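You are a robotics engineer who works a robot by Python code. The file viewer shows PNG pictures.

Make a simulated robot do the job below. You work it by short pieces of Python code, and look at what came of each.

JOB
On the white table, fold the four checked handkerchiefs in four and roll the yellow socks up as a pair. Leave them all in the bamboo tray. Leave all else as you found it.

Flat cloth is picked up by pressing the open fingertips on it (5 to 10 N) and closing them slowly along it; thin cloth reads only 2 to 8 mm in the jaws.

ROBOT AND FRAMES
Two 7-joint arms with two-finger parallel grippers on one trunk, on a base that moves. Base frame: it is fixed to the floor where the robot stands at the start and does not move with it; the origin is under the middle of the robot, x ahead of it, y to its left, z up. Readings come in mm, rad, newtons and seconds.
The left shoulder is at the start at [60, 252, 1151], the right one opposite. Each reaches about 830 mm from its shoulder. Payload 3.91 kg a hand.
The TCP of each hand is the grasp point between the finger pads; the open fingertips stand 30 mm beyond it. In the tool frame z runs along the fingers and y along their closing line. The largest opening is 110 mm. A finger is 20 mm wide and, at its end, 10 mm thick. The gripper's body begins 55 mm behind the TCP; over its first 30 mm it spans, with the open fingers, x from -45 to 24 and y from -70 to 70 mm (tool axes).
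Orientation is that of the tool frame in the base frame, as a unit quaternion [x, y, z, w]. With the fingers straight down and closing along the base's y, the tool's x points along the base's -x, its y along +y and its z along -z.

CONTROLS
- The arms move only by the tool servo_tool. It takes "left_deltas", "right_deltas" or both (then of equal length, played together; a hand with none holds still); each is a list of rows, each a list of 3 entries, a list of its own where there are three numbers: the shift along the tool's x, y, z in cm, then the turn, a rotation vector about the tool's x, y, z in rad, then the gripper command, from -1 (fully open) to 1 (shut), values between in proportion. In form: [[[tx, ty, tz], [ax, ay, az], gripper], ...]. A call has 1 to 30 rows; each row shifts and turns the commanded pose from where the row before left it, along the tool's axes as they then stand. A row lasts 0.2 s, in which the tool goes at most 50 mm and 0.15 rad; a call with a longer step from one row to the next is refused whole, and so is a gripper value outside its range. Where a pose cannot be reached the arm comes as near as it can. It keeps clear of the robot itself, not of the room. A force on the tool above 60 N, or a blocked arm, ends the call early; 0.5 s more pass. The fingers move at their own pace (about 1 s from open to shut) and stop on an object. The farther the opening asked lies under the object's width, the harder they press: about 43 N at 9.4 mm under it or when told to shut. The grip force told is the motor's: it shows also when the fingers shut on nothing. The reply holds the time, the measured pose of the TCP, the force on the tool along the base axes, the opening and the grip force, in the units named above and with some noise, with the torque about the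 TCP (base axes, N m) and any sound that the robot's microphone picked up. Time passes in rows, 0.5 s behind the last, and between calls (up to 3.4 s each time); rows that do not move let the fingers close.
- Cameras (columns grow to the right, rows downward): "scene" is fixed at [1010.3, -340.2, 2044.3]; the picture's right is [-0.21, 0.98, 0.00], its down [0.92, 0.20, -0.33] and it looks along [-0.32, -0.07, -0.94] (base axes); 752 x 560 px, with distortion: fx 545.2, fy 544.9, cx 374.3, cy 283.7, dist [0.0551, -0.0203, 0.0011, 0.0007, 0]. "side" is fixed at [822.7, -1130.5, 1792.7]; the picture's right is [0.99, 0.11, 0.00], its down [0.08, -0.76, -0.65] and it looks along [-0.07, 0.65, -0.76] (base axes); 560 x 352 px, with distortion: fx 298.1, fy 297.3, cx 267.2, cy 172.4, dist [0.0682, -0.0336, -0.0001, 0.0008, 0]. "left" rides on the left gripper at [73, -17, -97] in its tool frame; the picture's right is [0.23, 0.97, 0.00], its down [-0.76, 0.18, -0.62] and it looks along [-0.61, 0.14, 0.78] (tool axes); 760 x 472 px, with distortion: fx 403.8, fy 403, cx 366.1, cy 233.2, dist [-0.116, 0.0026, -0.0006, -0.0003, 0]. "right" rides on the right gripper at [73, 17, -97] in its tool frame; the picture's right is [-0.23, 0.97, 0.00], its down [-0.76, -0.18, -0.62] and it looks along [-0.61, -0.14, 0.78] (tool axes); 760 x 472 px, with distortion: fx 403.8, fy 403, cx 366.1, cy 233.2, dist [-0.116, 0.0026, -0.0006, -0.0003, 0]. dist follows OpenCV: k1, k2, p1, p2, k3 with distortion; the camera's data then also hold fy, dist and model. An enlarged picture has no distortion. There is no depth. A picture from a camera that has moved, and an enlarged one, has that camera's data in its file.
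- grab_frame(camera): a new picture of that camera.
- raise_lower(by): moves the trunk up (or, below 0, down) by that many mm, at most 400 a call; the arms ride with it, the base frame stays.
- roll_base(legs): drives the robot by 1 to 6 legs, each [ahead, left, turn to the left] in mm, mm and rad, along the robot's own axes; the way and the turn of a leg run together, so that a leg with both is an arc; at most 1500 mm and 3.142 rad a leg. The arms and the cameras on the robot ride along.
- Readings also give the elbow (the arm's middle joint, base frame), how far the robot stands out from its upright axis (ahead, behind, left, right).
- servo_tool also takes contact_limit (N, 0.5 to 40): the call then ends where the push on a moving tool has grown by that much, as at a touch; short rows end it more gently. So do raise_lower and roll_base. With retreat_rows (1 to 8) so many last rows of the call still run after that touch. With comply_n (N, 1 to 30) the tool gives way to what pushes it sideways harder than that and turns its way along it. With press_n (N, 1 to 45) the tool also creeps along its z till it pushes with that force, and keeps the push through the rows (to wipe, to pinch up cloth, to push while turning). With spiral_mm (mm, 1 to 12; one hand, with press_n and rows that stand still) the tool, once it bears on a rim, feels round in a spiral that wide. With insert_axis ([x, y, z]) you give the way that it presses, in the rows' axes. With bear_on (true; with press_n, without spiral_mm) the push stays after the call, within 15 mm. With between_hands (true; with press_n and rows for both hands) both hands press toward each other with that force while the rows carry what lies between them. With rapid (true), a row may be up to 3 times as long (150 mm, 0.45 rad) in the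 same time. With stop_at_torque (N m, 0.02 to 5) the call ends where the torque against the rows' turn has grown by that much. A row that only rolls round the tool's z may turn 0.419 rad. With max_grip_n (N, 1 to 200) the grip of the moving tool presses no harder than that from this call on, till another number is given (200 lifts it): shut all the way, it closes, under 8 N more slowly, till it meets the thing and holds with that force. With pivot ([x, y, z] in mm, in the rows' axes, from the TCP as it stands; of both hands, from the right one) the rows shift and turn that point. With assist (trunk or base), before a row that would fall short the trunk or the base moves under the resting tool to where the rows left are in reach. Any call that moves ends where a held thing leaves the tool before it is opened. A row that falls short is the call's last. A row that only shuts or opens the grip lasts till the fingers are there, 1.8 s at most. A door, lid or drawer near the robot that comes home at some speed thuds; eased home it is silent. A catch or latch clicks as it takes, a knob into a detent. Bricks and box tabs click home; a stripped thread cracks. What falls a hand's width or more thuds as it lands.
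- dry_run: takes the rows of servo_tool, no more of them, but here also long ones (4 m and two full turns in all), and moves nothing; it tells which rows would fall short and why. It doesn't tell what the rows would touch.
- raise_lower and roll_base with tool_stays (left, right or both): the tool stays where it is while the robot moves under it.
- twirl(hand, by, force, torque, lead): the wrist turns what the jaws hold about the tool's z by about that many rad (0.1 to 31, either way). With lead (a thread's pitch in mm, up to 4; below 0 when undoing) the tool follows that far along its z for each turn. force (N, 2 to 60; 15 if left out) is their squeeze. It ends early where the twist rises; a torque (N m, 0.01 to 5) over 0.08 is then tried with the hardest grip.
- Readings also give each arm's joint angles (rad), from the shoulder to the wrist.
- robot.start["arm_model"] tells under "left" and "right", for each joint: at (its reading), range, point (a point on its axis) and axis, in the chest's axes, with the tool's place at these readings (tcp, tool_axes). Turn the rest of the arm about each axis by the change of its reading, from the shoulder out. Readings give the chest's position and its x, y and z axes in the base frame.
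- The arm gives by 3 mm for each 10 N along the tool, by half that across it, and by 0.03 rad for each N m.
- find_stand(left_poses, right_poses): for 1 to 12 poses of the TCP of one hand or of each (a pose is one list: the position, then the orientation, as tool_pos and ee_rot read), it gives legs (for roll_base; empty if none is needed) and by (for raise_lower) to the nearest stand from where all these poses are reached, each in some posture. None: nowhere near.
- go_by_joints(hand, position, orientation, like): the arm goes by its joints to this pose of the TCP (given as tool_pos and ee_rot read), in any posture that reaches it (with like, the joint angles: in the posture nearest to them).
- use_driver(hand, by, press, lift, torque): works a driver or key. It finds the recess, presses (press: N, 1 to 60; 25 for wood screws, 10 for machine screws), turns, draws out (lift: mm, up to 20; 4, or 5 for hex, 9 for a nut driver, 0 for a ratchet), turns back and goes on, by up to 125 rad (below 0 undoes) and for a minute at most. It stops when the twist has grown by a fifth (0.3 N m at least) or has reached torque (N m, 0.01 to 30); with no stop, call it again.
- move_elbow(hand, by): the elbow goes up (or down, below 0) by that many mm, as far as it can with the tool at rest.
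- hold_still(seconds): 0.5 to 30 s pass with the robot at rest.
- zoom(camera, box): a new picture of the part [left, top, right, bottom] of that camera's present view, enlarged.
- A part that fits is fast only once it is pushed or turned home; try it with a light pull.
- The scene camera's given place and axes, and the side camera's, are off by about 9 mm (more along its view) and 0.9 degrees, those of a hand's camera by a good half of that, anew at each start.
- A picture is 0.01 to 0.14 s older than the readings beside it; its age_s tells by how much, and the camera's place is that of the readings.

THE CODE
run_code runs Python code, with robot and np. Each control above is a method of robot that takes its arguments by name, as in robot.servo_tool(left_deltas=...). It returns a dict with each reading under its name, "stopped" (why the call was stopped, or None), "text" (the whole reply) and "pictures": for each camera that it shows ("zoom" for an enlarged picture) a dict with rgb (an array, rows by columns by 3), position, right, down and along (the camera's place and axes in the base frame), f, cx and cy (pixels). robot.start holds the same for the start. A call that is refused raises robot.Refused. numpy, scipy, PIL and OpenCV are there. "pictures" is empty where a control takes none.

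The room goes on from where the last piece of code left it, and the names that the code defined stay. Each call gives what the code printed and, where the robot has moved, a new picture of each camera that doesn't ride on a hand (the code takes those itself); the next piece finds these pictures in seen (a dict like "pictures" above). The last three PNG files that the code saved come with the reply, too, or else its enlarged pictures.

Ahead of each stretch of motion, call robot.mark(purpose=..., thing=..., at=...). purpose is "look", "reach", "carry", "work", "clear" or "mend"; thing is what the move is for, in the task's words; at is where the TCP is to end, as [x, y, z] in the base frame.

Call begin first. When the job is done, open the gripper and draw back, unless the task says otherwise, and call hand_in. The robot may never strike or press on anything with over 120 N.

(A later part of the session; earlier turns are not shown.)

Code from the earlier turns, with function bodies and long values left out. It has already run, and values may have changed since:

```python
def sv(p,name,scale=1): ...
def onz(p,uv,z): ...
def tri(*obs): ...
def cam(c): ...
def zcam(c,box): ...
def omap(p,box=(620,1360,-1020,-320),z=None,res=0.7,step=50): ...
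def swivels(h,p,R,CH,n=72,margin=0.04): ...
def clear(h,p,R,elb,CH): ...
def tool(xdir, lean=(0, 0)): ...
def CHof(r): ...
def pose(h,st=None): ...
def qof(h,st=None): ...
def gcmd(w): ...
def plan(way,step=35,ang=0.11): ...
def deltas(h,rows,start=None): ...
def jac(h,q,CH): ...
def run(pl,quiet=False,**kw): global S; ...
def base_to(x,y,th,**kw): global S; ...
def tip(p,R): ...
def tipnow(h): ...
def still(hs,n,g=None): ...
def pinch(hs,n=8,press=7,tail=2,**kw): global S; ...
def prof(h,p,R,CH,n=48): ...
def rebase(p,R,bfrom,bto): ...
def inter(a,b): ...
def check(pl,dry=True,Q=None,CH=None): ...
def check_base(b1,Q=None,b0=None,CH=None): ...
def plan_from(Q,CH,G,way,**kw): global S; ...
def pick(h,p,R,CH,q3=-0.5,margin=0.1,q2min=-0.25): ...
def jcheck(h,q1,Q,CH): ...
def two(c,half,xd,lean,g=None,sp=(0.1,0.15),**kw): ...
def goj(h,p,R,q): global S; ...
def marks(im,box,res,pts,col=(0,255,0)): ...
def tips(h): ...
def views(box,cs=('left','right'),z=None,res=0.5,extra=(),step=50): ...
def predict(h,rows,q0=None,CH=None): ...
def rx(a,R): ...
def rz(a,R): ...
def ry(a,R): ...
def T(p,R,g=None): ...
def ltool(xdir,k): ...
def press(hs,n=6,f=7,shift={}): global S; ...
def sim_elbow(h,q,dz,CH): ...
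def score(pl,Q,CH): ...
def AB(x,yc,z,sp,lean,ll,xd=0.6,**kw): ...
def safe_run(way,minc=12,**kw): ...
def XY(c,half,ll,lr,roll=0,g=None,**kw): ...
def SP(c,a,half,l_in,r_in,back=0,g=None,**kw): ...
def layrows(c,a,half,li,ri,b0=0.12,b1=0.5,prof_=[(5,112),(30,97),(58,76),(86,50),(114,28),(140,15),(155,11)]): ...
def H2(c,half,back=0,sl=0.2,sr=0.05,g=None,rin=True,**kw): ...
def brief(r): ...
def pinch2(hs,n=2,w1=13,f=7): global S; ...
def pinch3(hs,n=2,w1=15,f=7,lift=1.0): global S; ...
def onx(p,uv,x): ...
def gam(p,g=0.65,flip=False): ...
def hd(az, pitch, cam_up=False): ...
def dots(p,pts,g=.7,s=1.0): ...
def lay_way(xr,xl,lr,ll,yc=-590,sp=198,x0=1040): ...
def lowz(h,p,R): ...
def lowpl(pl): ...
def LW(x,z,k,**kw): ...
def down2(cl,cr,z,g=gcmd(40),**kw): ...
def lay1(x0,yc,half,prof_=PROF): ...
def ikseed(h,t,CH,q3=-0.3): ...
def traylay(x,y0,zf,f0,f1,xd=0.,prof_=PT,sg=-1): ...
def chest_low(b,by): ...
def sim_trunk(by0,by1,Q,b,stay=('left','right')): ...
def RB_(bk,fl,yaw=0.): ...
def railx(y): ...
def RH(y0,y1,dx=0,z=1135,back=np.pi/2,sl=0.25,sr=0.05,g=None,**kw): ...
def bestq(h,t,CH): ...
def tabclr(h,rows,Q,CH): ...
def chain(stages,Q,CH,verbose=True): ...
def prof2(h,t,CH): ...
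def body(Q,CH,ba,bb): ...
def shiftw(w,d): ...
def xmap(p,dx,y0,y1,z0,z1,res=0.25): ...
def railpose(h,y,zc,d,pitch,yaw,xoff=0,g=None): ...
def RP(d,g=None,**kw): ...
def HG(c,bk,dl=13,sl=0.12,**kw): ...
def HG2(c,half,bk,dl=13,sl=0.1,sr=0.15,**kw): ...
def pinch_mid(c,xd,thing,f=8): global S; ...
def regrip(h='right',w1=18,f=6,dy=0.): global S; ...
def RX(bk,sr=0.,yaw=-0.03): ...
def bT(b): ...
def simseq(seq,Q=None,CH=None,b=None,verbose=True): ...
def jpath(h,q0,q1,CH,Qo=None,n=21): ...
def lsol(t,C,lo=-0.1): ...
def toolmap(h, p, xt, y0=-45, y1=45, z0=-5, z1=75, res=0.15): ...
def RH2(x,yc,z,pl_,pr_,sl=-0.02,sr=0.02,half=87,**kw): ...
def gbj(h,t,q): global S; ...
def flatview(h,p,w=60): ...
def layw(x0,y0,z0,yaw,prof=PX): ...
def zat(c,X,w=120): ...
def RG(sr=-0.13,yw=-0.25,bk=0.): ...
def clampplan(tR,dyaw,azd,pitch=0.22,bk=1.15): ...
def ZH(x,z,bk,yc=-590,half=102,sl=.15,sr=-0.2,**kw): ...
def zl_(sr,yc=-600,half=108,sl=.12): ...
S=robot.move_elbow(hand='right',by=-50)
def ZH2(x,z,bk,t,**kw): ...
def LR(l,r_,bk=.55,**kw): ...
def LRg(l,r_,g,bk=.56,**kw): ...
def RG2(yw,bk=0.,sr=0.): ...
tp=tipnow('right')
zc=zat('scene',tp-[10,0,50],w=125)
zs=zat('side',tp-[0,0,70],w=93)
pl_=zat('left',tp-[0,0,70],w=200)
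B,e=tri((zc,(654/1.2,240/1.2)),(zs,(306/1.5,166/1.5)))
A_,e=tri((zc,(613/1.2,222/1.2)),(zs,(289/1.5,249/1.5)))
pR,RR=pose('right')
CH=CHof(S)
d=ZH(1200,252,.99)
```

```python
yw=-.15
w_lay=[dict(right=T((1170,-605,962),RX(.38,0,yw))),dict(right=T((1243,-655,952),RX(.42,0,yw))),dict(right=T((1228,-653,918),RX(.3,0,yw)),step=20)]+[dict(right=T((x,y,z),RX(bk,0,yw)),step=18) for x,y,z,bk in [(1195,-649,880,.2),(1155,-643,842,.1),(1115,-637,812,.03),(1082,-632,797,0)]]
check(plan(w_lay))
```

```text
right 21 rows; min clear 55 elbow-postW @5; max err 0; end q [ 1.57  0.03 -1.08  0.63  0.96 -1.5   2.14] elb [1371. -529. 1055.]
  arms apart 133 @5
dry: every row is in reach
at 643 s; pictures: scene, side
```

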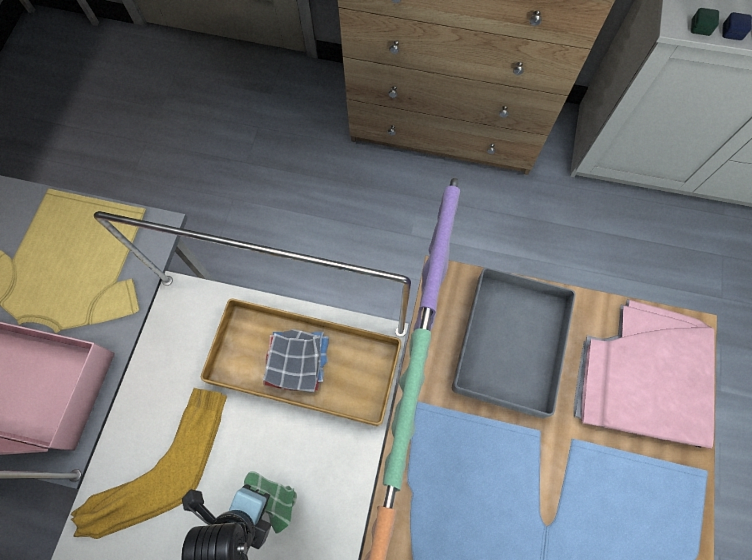

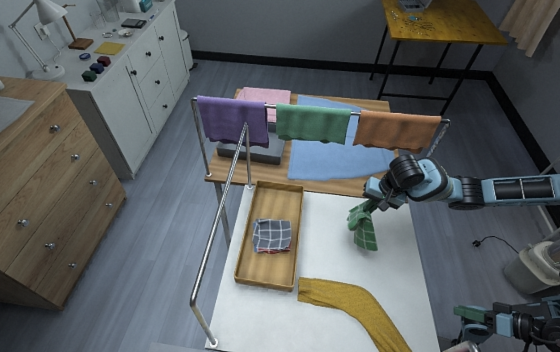

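```python
robot.mark(purpose='mend',thing='green checked handkerchief',at=[1115,-637,842])
r=safe_run(w_lay[:-1])
tp=tipnow('right')
zc=zat('scene',(1170,-620,790),w=150); sv(gam(zc,.8),'a.png',1.2)
zs=zat('side',(1170,-630,800),w=100); sv(gam(zs,.7),'b.png',1.5)
pr=cam('right'); sv(gam(pr,.7),'c.png',1.3)
```

```text
clear/err {'right': (55, 0)}
t 647.7 stopped: None {'stops so far': 1}
  left tip [1346.6 -796.7  854.1] F [-0.2, 0.1, -0.1] Mx_tool 0.00 w 28.9 g 0.1 elb [ 1578. -1146.   857.] q [ 0.49  0.41 -1.03  2.44 -0.31 -1.43 -0.14] clr 270 hand-postG
  right tip [1113.5 -635.8  809.5] F [0.2, -0.3, 0.7] Mx_tool -0.05 w 2.2 g 11.2 elb [1388. -484. 1019.] q [ 1.45  0.16 -1.    1.04  0.87 -1.65  2.31] clr 98 elbow-postW
at 648 s; pictures: scene, side, a.png, b.png, c.png
```

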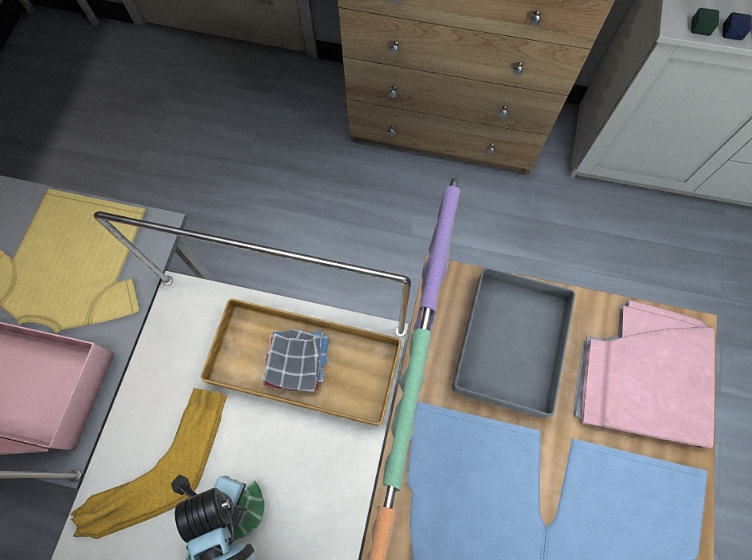

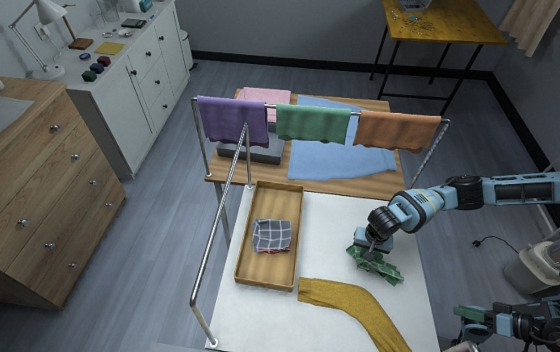

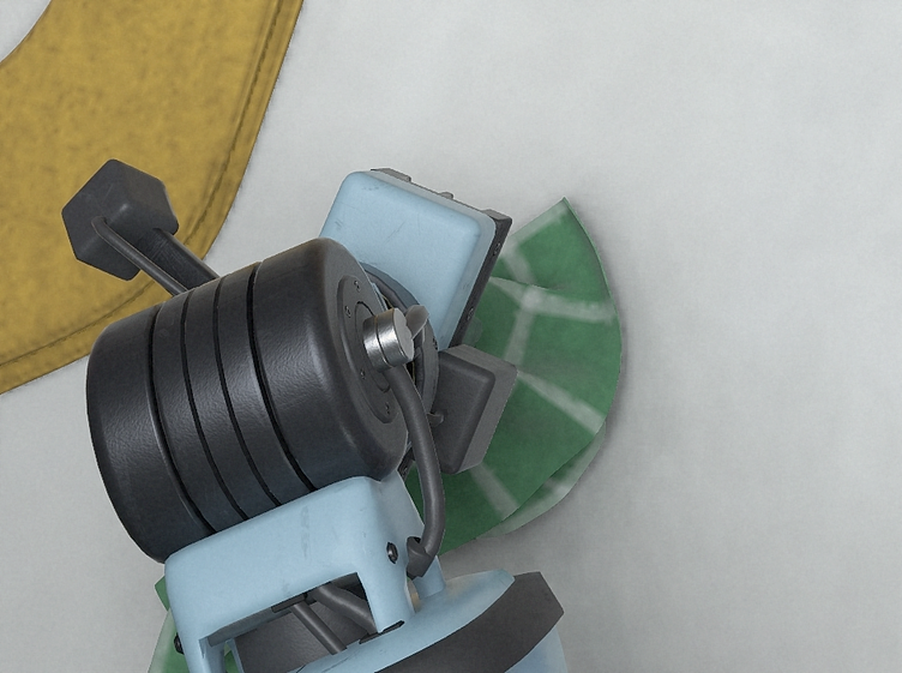

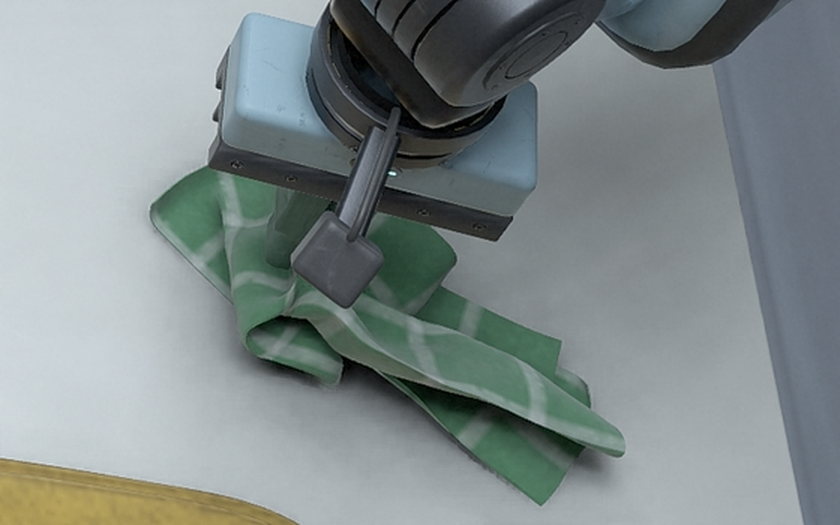

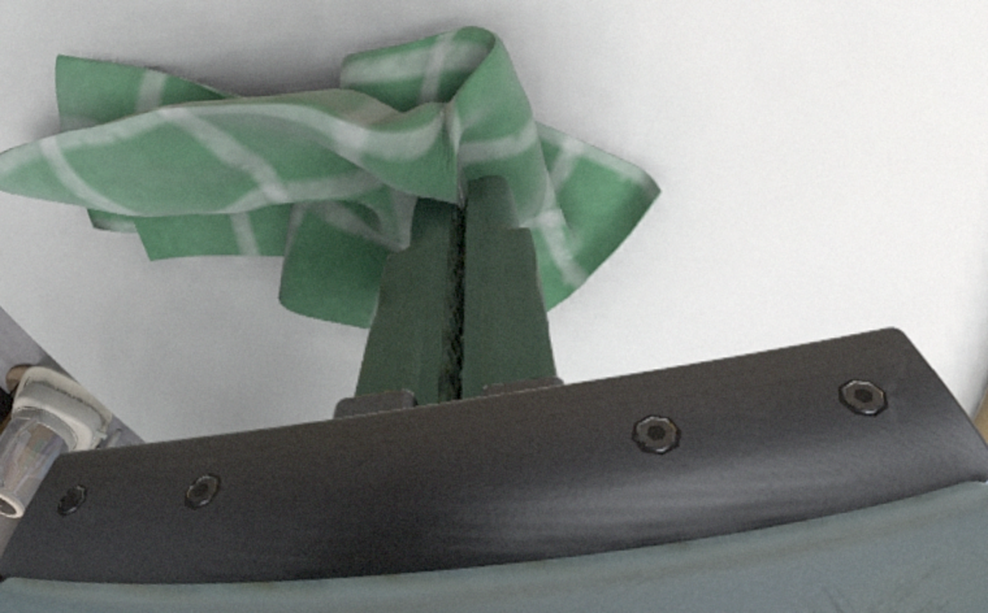

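```python
z1=zcam('right',(0,0,330,205)); sv(gam(z1,.75),'a.png',1.3)
z2=zcam('right',(330,30,560,260)); sv(gam(z2,.75),'b.png',1.3)
pl_=zat('left',(1190,-640,800),w=420); sv(gam(pl_,.6,True),'c.png',1.3)
for nm,uv in [('nl',(542,505)),('r',(560,340)),('far',(152,208)),('tipup',(625,452)),('mid',(590,395))]:
    print(nm,np.round(onz(zs,(uv[0]/1.5,uv[1]/1.5),783)))
for nm,uv in [('nl',(58,55)),('r',(150,260)),('far',(660,190)),('mid',(92,226))]:
    print(nm,np.round(onz(pr,(uv[0]/1.3,uv[1]/1.3),783)))
```

```text
nl [1210. -722.  783.]
r [1229. -650.  783.]
far [1061. -609.  783.]
tipup [1248. -696.  783.]
mid [1237. -673.  783.]
nl [1208. -722.  783.]
r [1232. -650.  783.]
far [1053. -606.  783.]
mid [1242. -671.  783.]
at 648 s; pictures: a.png, b.png, c.png
```

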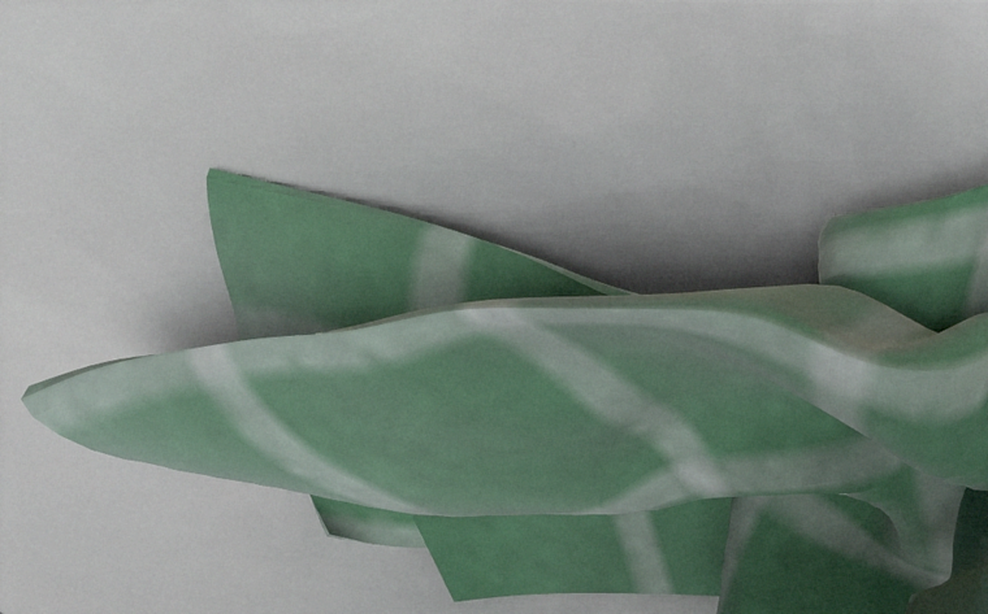

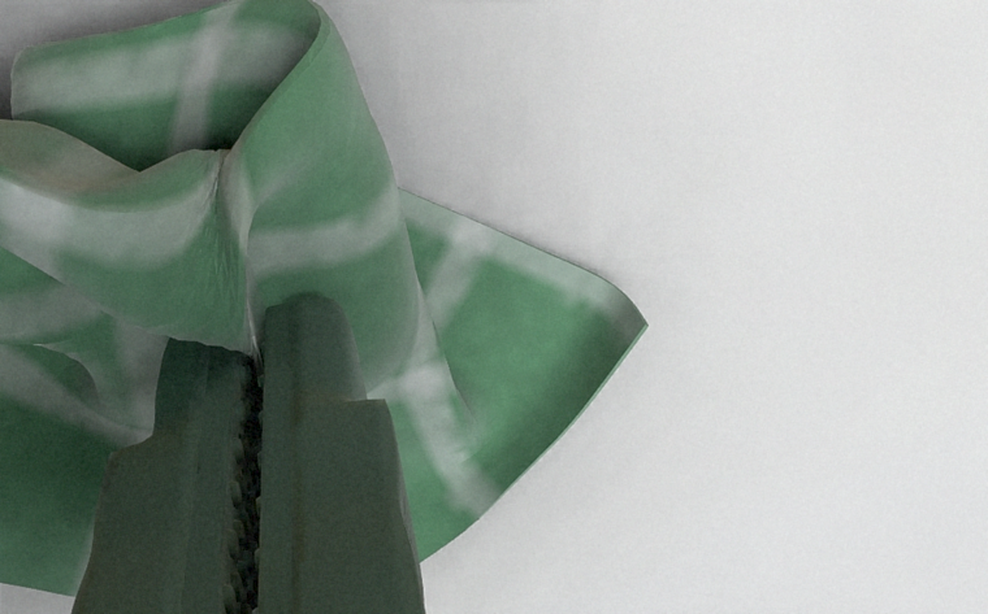

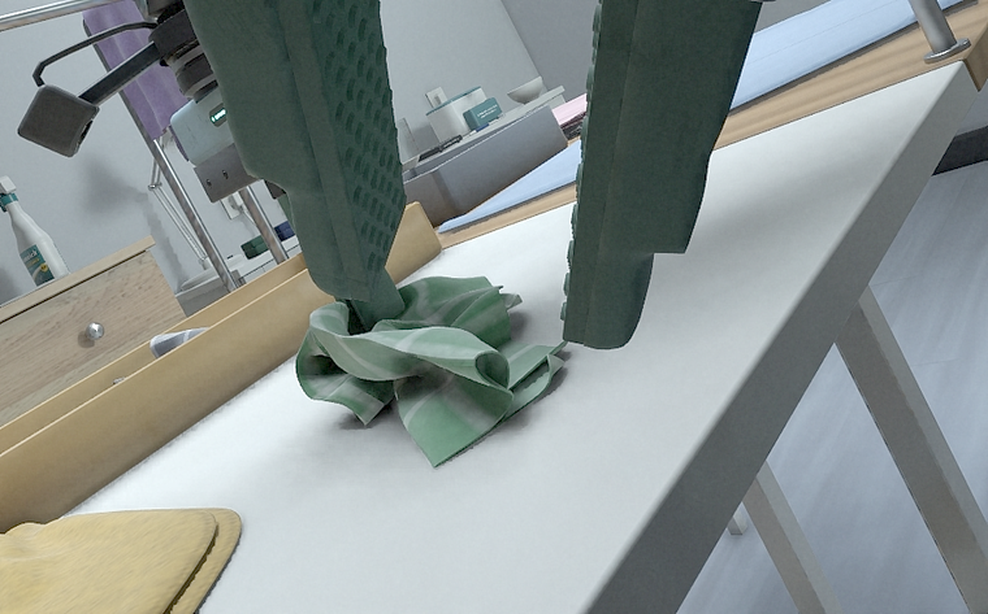

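```python
R0=pose('right')[1]; t0=tipnow('right')
w=[dict(right=T(t0+[0,0,-3],R0,gcmd(24)),n=3),dict(right=T(t0+[0,2,30],R0),step=16),dict(right=T((1105,-622,858),tool(-0.5)),ang=.14),dict(right=T((1092,-606,850),tool(0.75)),ang=.14)]
pl=plan(w); check(pl)
```

```text
right 24 rows; min clear 74 elbow-postW @23; max err 0; end q [ 1.66  0.22 -1.24  0.92  1.17 -1.58 -0.19] elb [1367. -467. 1077.]
  arms apart 218 @2
dry: every row is in reach
at 648 s; pictures: scene, side
```

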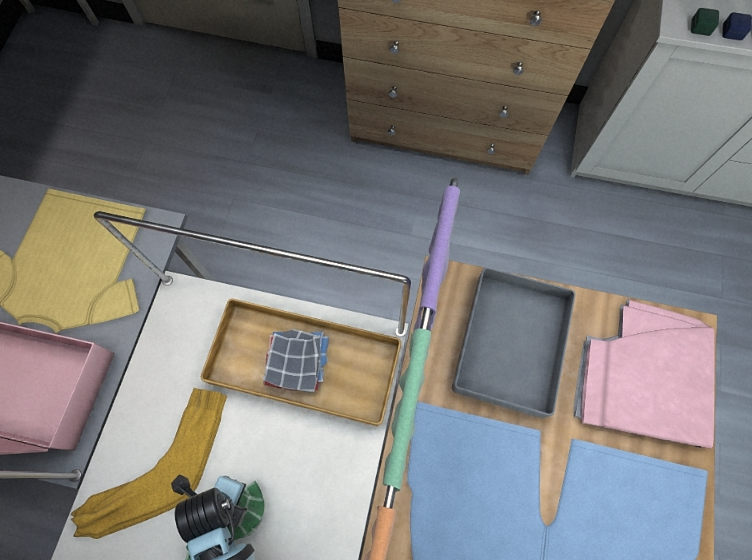

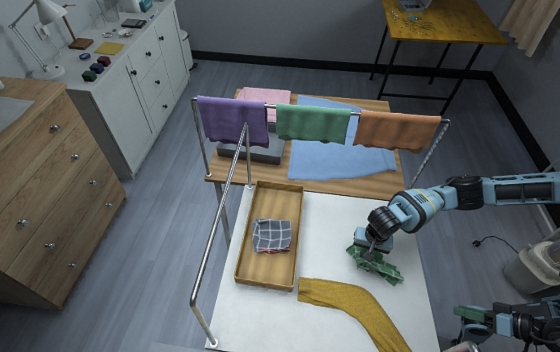

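```python
robot.mark(purpose='mend',thing='green checked handkerchief',at=[1105,-622,888])
r=safe_run(w[:3])
zs=zat('side',(1130,-630,800),w=95); sv(gam(zs,.7),'a.png',1.5)
pr=cam('right'); sv(gam(pr,.7),'b.png',1.3)
sv(omap(pr,(1000,1200,-720,-520),z=786,res=0.25,step=20),'c.png')
```

```text
clear/err {'right': (77, 0)}
t 651.2 stopped: None {'stops so far': 1}
  left tip [1346.7 -796.8  854.1] F [-0.3, 0.2, 0.0] Mx_tool 0.03 w 28.9 g 0.1 elb [ 1578. -1146.   858.] q [ 0.49  0.41 -1.03  2.44 -0.31 -1.42 -0.14] clr 270 hand-postG
  right tip [1104.6 -623.1  858.5] F [0.2, -0.3, 0.4] Mx_tool 0.03 w 24.4 g 0.1 elb [1373. -471. 1059.] q [ 1.59  0.2  -1.09  1.02  1.04 -1.68  1.1 ] clr 80 elbow-postW
at 651 s; pictures: scene, side, a.png, b.png, c.png
```

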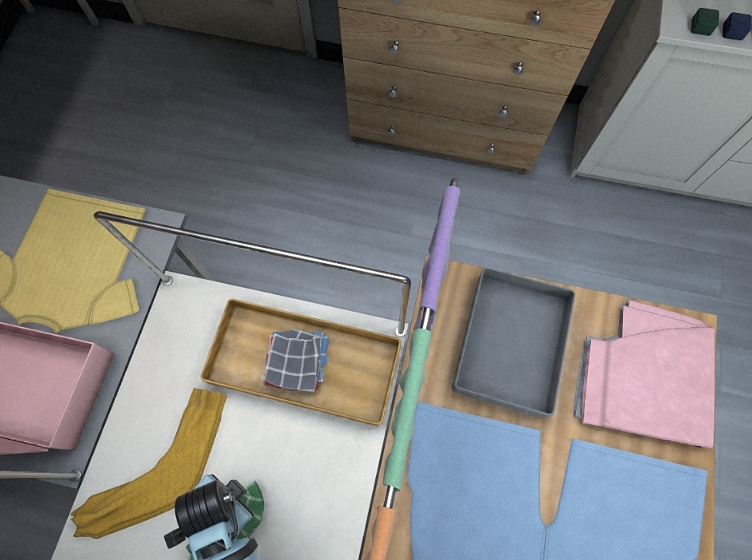

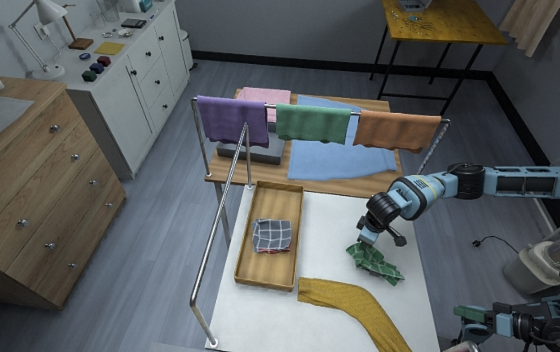

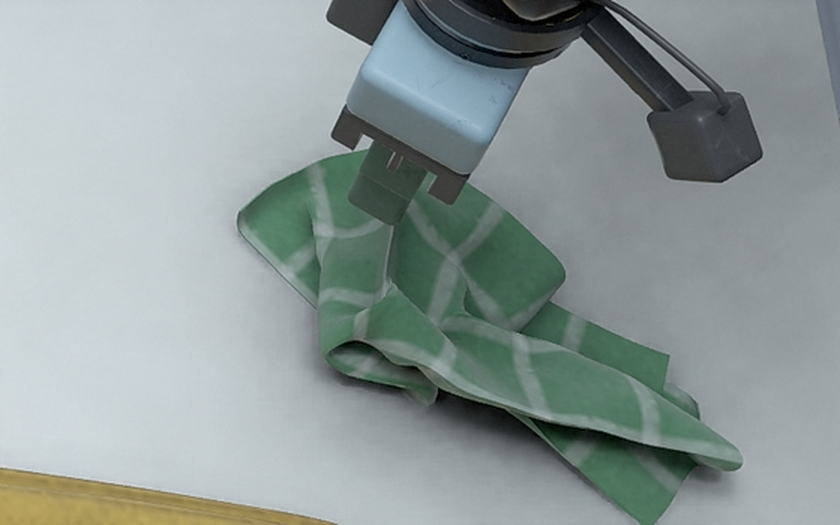

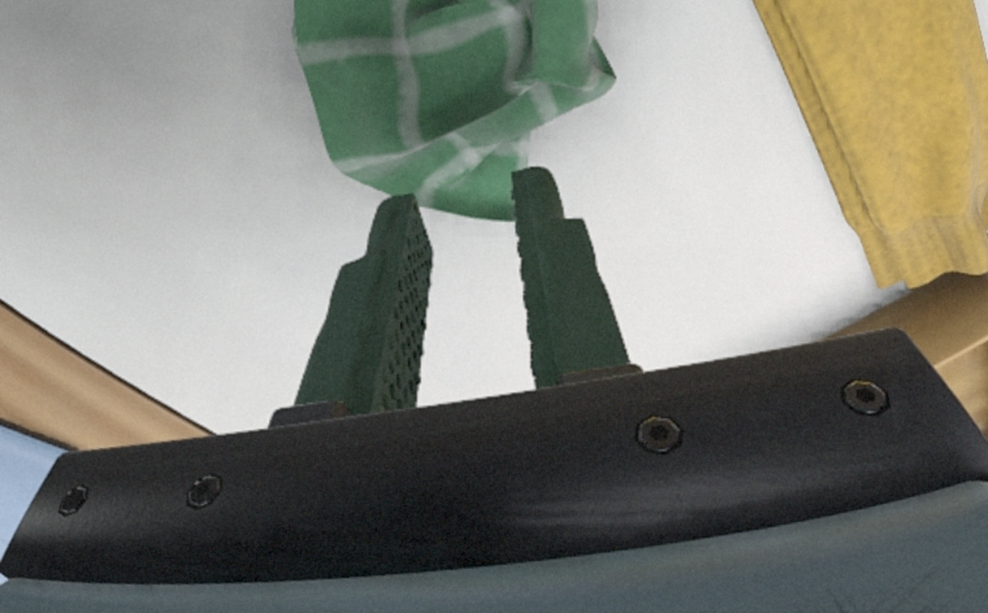

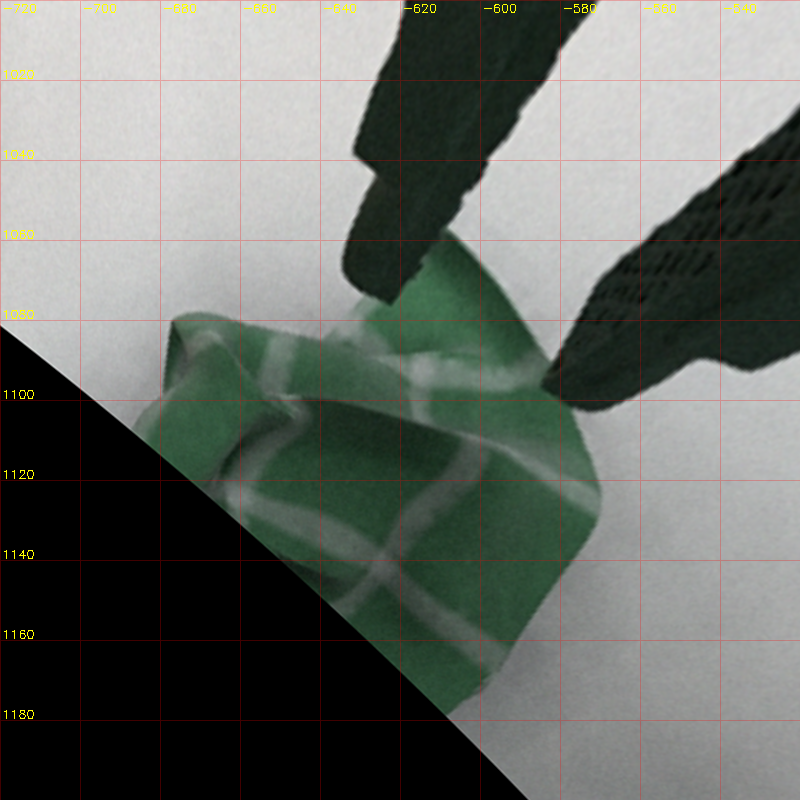

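```python
Rp=tool(-0.09)
w=[dict(right=T((1082,-614,825),Rp,gcmd(23)),step=18,ang=.14),dict(right=T((1078,-613,800),Rp),step=13)]
robot.mark(purpose='mend',thing='green checked handkerchief',at=[1078,-613,830])
r=safe_run(w)
zs=zat('side',(1090,-620,800),w=93); sv(gam(zs,.7),'a.png',1.5)
pr=cam('right'); sv(gam(pr,.7),'b.png',1.3)
box=(1020,1140,-680,-550)
sv(marks(omap(pr,box,z=784,res=0.16,step=10),box,0.16,tips('right')),'c.png')
```

```text
clear/err {'right': (85, 0)}
t 652.8 stopped: None {'stops so far': 1}
  left tip [1346.7 -796.6  854.2] F [-0.3, 0.2, -0.1] Mx_tool 0.01 w 28.9 g 0.1 elb [ 1578. -1146.   858.] q [ 0.49  0.41 -1.03  2.44 -0.31 -1.42 -0.14] clr 270 hand-postG
  right tip [1078.1 -613.2  800. ] F [0.2, -0.3, 0.5] Mx_tool 0.03 w 24.4 g 0.0 elb [1366. -514. 1059.] q [ 1.6   0.07 -1.14  0.65  1.03 -1.5   0.5 ] clr 118 elbow-postW
at 653 s; pictures: scene, side, a.png, b.png, c.png
```

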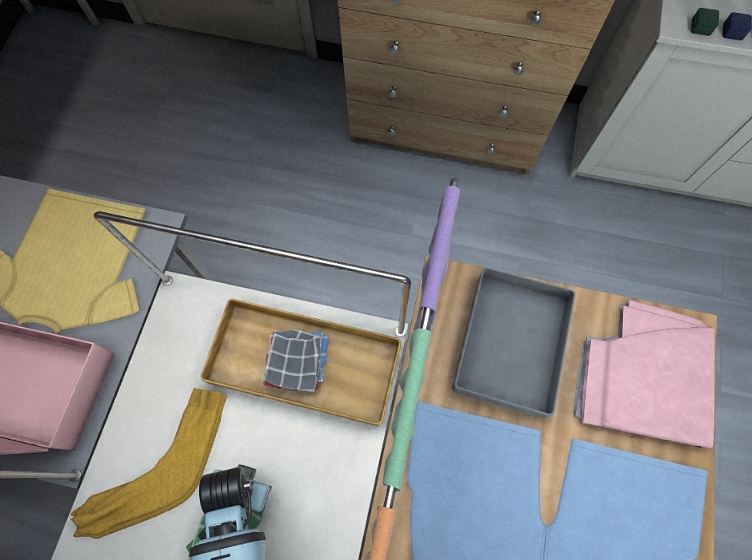

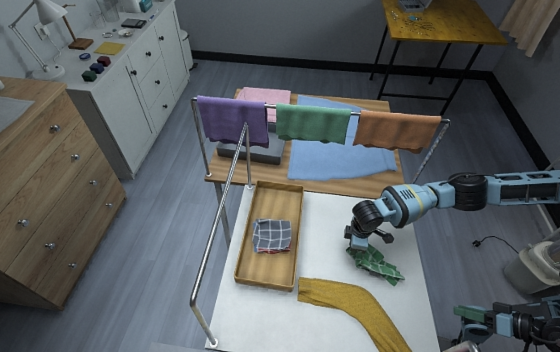

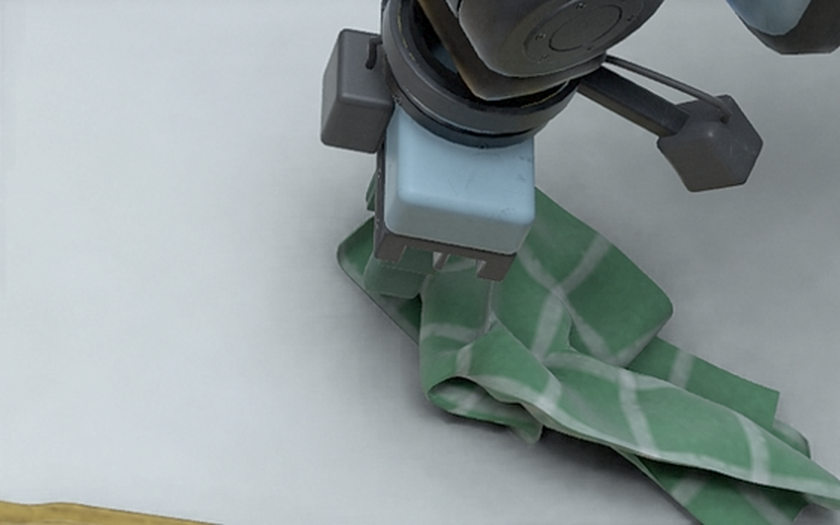

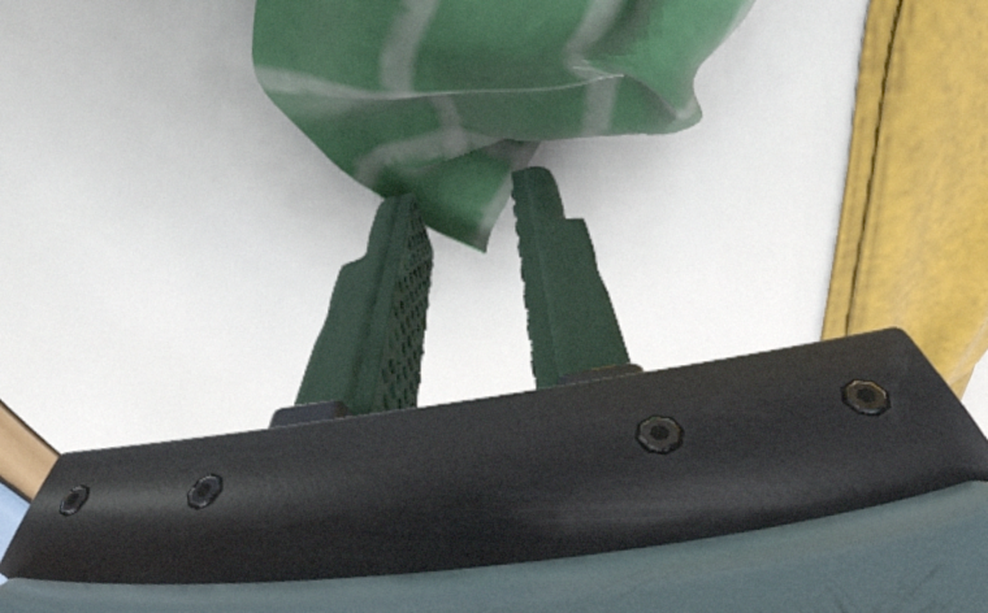

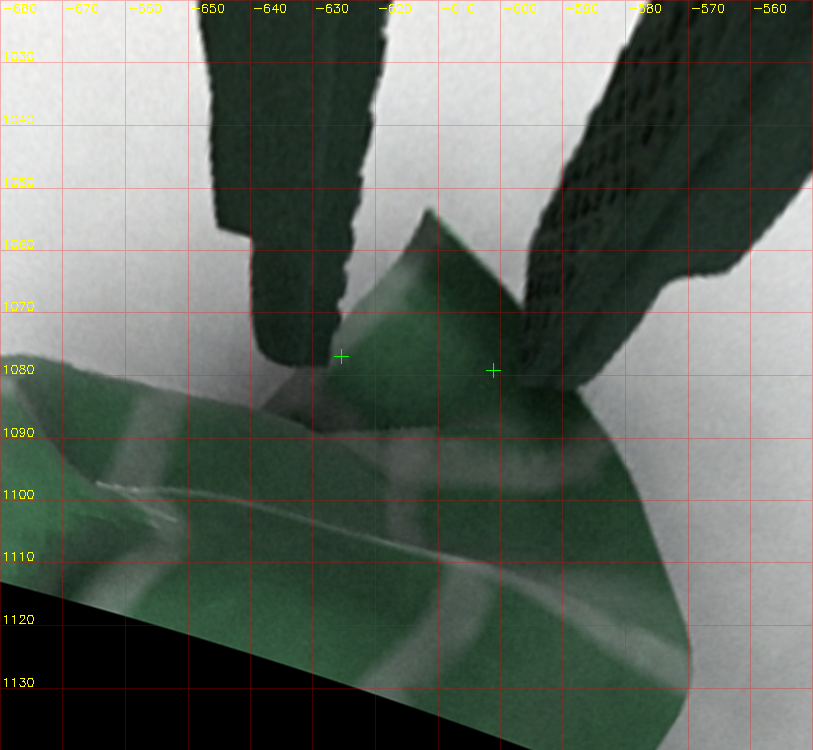

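```python
D=still(['right'],7)
Rn=pose('right')[1]
D['right_deltas'][0][0]=list(map(float,Rn.T@np.array([2,3,-8.])/10))
D['right_deltas'][1][0]=list(map(float,Rn.T@np.array([0,0,-6.])/10))
r=robot.servo_tool(**D,press_n=7); S=r; brief(r)
r=pinch3(['right'],n=4,w1=13,f=7)
pr=cam('right'); sv(gam(pr,.7),'b.png',1.3)
zs=zat('side',(1090,-620,800),w=93); sv(gam(zs,.7),'a.png',1.5)
```

```text
t 654.3 stopped: None {'stops so far': 1}
  left tip [1347.1 -796.9  853.9] F [-0.2, 0.1, -0.1] Mx_tool 0.00 w 28.9 g 0.0 elb [ 1579. -1146.   858.] q [ 0.49  0.41 -1.03  2.44 -0.31 -1.42 -0.14] clr 270 hand-postG
  right tip [1079.7 -610.   779.7] F [0.9, 0.0, 6.7] Mx_tool 0.09 w 23.3 g 0.0 elb [1368. -520. 1052.] q [ 1.57  0.05 -1.14  0.59  1.02 -1.45  0.47] clr 124 elbow-postW
slow: 656.1 [(11.1, 0.7)]
t 662.1 stopped: None {'stops so far': 1}
  left tip [1347.1 -797.   854.3] F [-0.2, 0.3, -0.1] Mx_tool -0.01 w 28.9 g 0.1 elb [ 1578. -1146.   858.] q [ 0.49  0.41 -1.03  2.44 -0.31 -1.42 -0.14] clr 270 hand-postG
  right tip [1079.6 -610.2  779.8] F [1.0, -0.8, 6.3] Mx_tool 0.03 w 0.4 g 0.6 elb [1369. -517. 1051.] q [ 1.57  0.06 -1.14  0.61  1.02 -1.45  0.48] clr 122 elbow-postW
at 662 s; pictures: scene, side, b.png, a.png
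```

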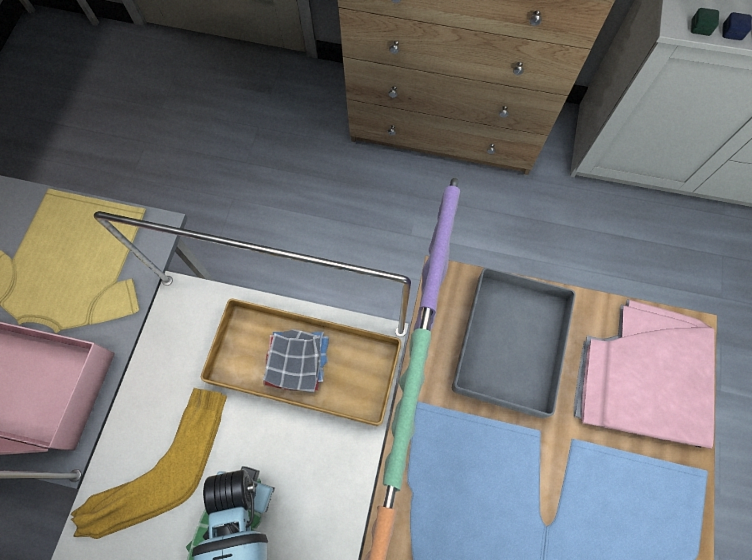

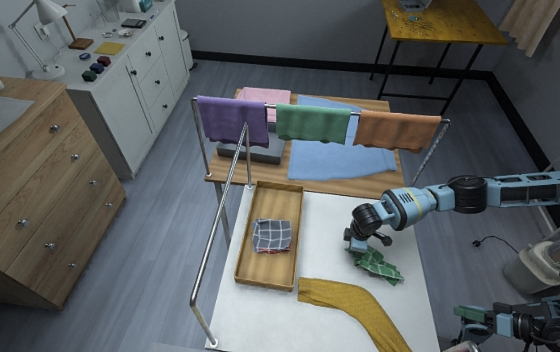

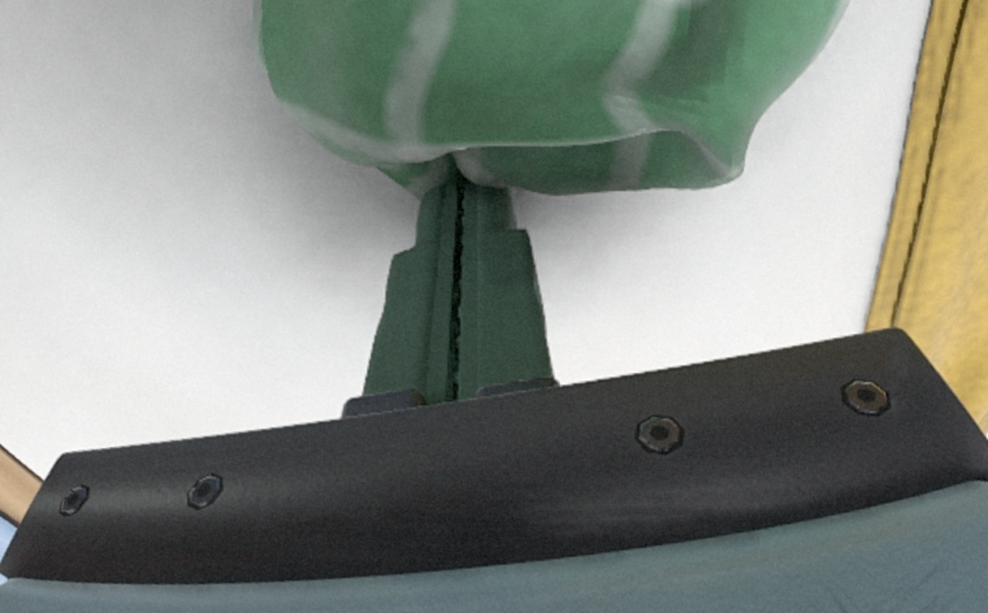

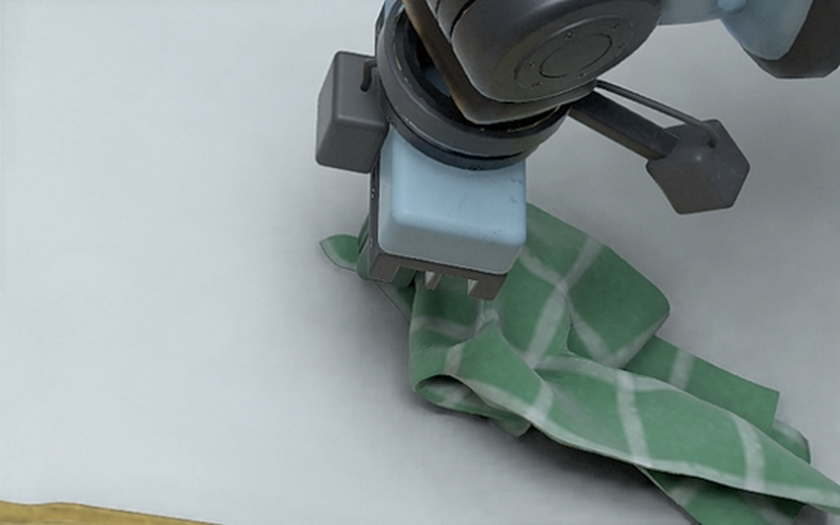

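```python
print(r['text'][:1500])
t0=tipnow('right')
r=run(plan([dict(right=T(t0+[0,0,24],Rp),step=12)]))
pr=cam('right'); sv(gam(pr,.7),'b.png',1.3)
zs=zat('side',(1090,-620,800),w=93); sv(gam(zs,.7),'a.png',1.5)
```

```text
time_s: 662.1
left_tool_pos: [1368.0, -808.0, 872.7]
left_ee_rot: [0.706, -0.555, -0.432, 0.079]
left_contact_force: [-0.2, 0.3, -0.1]
left_torque: [-0.03, 0.0, 0.02]
left_grip_width: 28.9
left_grip_force: 0.1
left_joint angles: [0.49, 0.408, -1.03, 2.436, -0.309, -1.424, -0.143]
left_elbow: [1578.2, -1146.0, 857.9]
right_tool_pos: [1079.7, -610.3, 809.8]
right_ee_rot: [0.999, -0.043, -0.001, -0.001]
right_contact_force: [1.0, -0.8, 6.3]
right_torque: [0.03, 0.01, -0.02]
right_grip_width: 0.4
right_grip_force: 0.6
right_joint angles: [1.569, 0.063, -1.141, 0.611, 1.016, -1.454, 0.482]
right_elbow: [1369.1, -517.0, 1050.9]
right joints allow a turn about the tool's z of: [2.618, -3.491]
trunk travel left (down, up): [-432.0, 83.0]
robot x, y, heading: [1711.9, -792.7, 3.044]
stands out: [700.0, 280.0, 440.0, 320.0]
chest position: [1674.4, -793.5, 1179.0]
chest axes: [[-0.9147, 0.0892, -0.3942], [-0.097, -0.9953, -0.0001], [-0.3923, 0.0381, 0.919]]
stops so far: 1
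t 663.2 stopped: None {'stops so far': 1}
  left tip [1346.7 -796.7  854.3] F [-0.1, 0.1, -0.3] Mx_tool -0.02 w 28.9 g 0.1 elb [ 1578. -1146.   858.] q [ 0.49  0.41 -1.03  2.44 -0.31 -1.43 -0.14] clr 270 hand-postG
  right tip [1080.  -609.2  800.6] F [0.3, -0.3, 0.4] Mx_tool 0.04 w 0.0 g 0.1 elb [1368. -508. 1056.] q [ 1.59  0.09 -1.13  0.68  1.02 -1.51  0.52] clr 113 elbow-postW
at 663 s; pictures: scene, side, b.png, a.png
```

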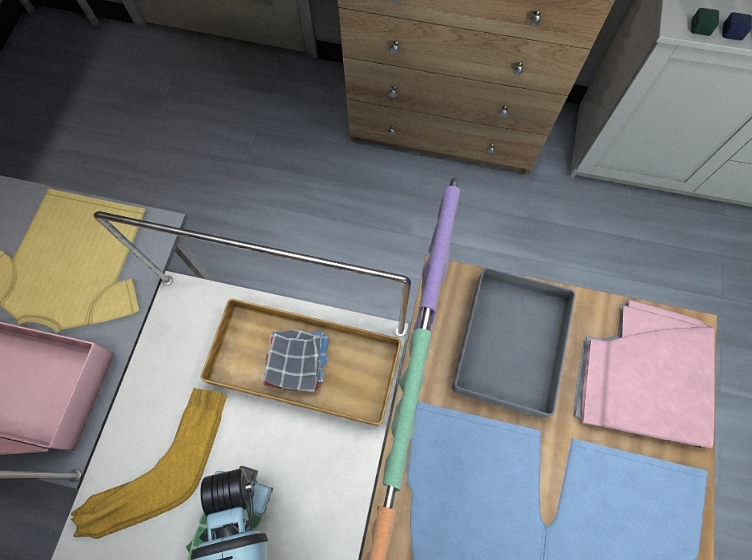

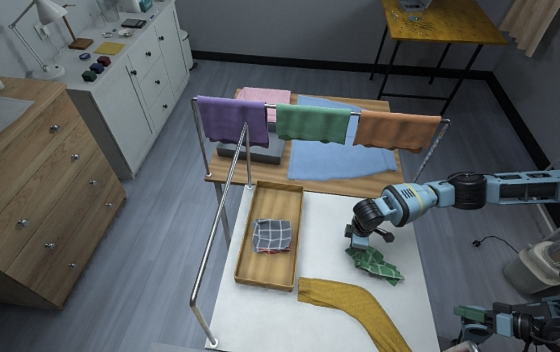

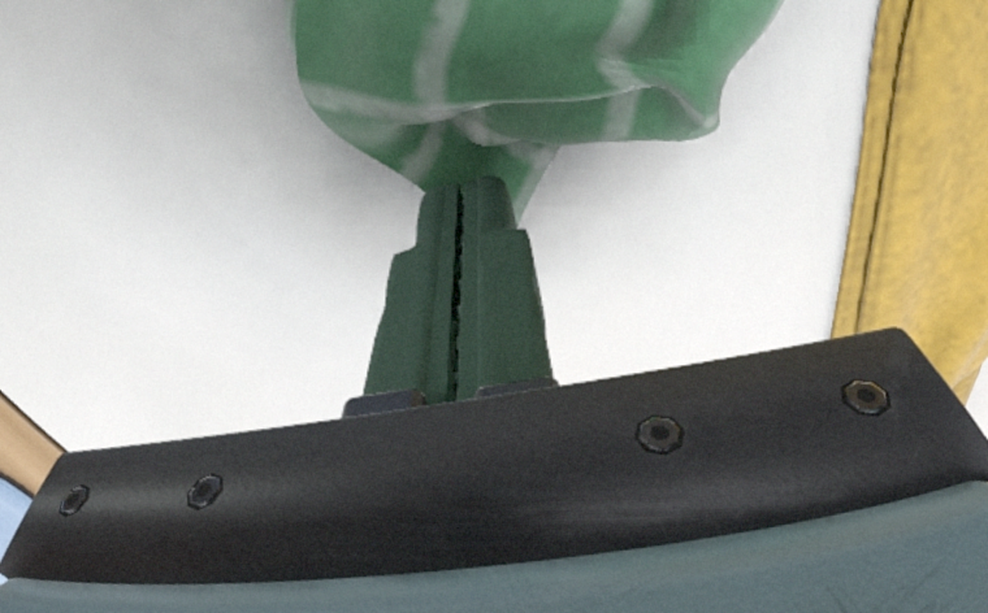

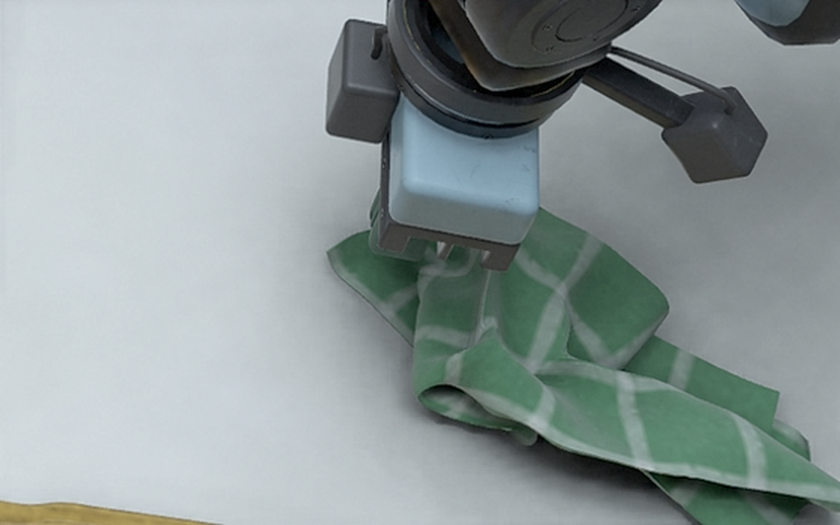

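```python
robot.mark(purpose='mend',thing='green checked handkerchief',at=[1046,-610,810])
Rd=tool(-0.09,(-0.14,0))
r=run(plan([dict(right=T((1075,-611,785),Rd),step=8)]),quiet=True)
D=still(['right'],9); Rn=pose('right')[1]
for i in range(3,8): D['right_deltas'][i][0]=list(map(float,Rn.T@np.array([-6.6,0,0])/10))
print(robot.dry_run(**D)['text'])
r=robot.servo_tool(**D,press_n=5,insert_axis=list(map(float,Rn.T@np.array([0,0,-1.])))); S=r; brief(r)
zs=zat('side',(1090,-620,800),w=93); sv(gam(zs,.7),'a.png',1.5)
pr=cam('right'); sv(gam(pr,.7),'b.png',1.3)
```

```text
every row is in reach
t 666.1 stopped: None {'stops so far': 1}
  left tip [1347.1 -797.   854.1] F [-0.2, 0.2, -0.3] Mx_tool -0.01 w 28.9 g 0.1 elb [ 1578. -1146.   858.] q [ 0.49  0.41 -1.03  2.44 -0.31 -1.42 -0.14] clr 271 hand-postG
  right tip [1042.8 -612.3  781. ] F [1.3, 0.0, 5.2] Mx_tool 0.07 w 0.4 g 0.2 elb [1366. -535. 1058.] q [ 1.59  0.01 -1.11  0.49  0.96 -1.3   0.43] clr 138 elbow-towel
at 667 s; pictures: scene, side, a.png, b.png
```

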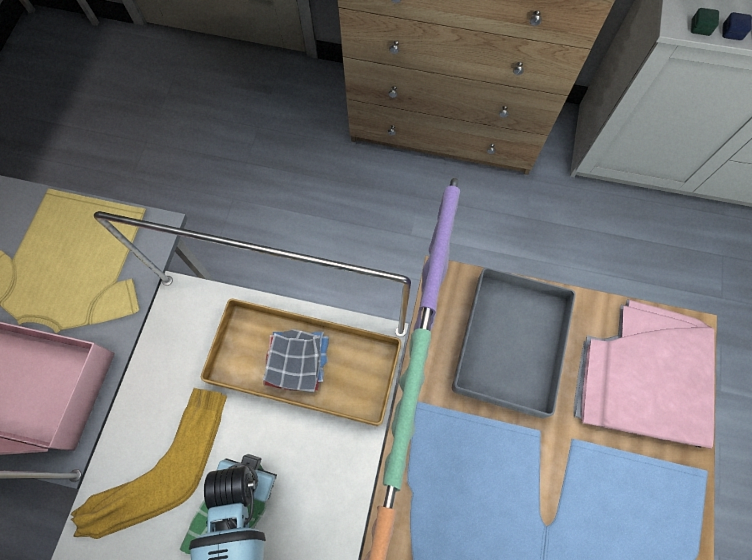

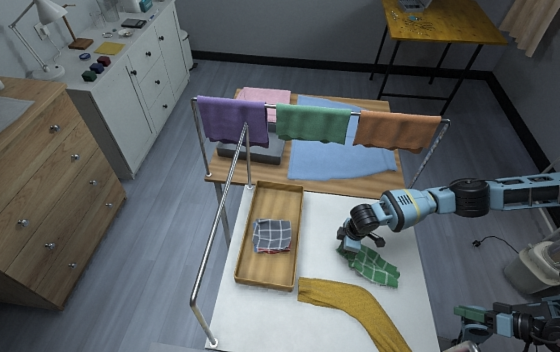

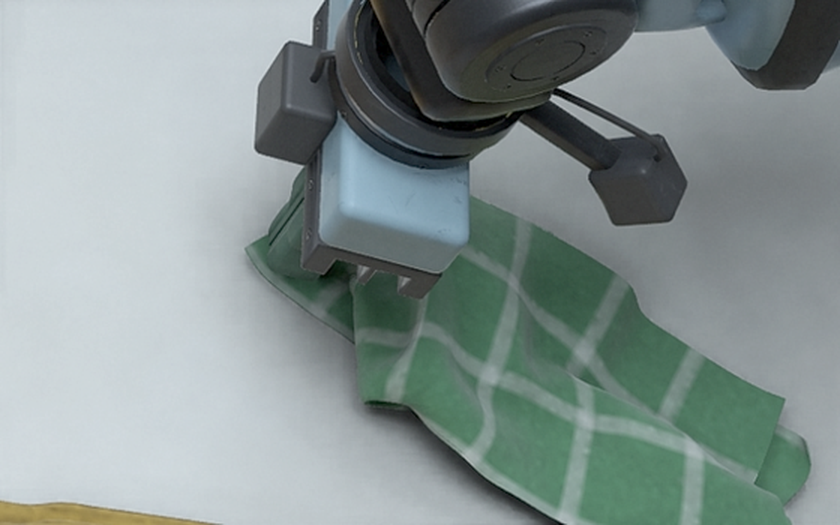

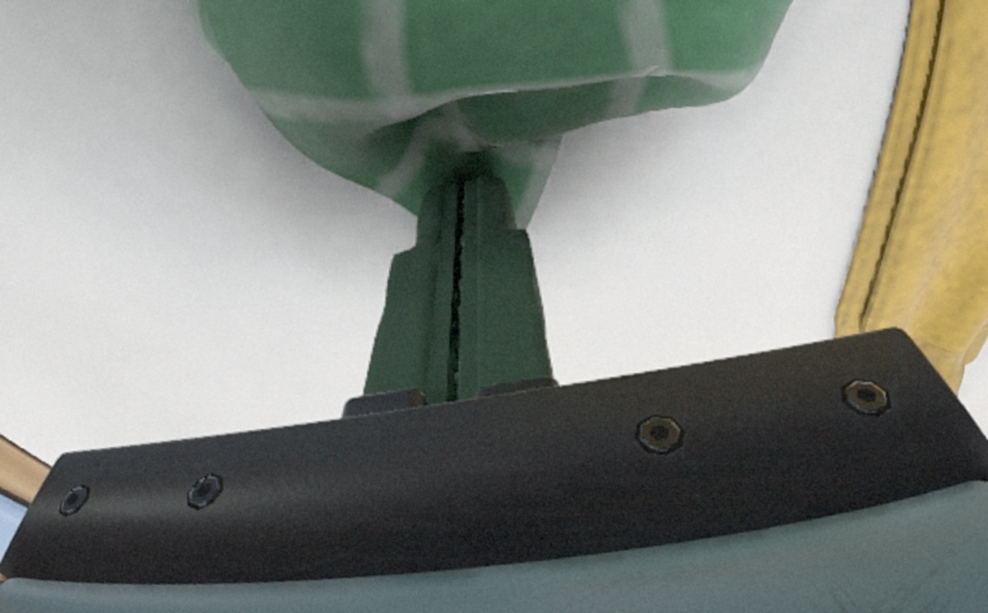

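```python
robot.mark(purpose='mend',thing='green checked handkerchief',at=[1058,-611,830])
Rd2=tool(-0.09,(-0.07,0))
r=run(plan([dict(right=T((1043,-612,792),Rd),step=12),dict(right=T((1054,-611,803),Rd2,gcmd(38)),n=3)]))
zs=zat('side',(1100,-620,800),w=93); sv(gam(zs,.7),'a.png',1.5)
pr=cam('right'); sv(gam(pr,.6),'b.png',1.3)
box=(1000,1120,-680,-550)
sv(marks(omap(pr,box,z=783,res=0.16,step=10),box,0.16,tips('right')),'c.png')
```

```text
t 667.8 stopped: None {'stops so far': 1}
  left tip [1346.7 -796.8  854.1] F [0.0, 0.2, -0.3] Mx_tool -0.04 w 28.9 g 0.1 elb [ 1578. -1146.   858.] q [ 0.49  0.41 -1.03  2.44 -0.31 -1.43 -0.14] clr 270 hand-postG
  right tip [1053.4 -611.   801.9] F [0.1, -0.4, 0.5] Mx_tool 0.04 w 37.7 g 0.1 elb [1364. -526. 1064.] q [ 1.61  0.03 -1.1   0.56  0.97 -1.41  0.46] clr 129 elbow-towel
at 668 s; pictures: scene, side, a.png, b.png, c.png
```

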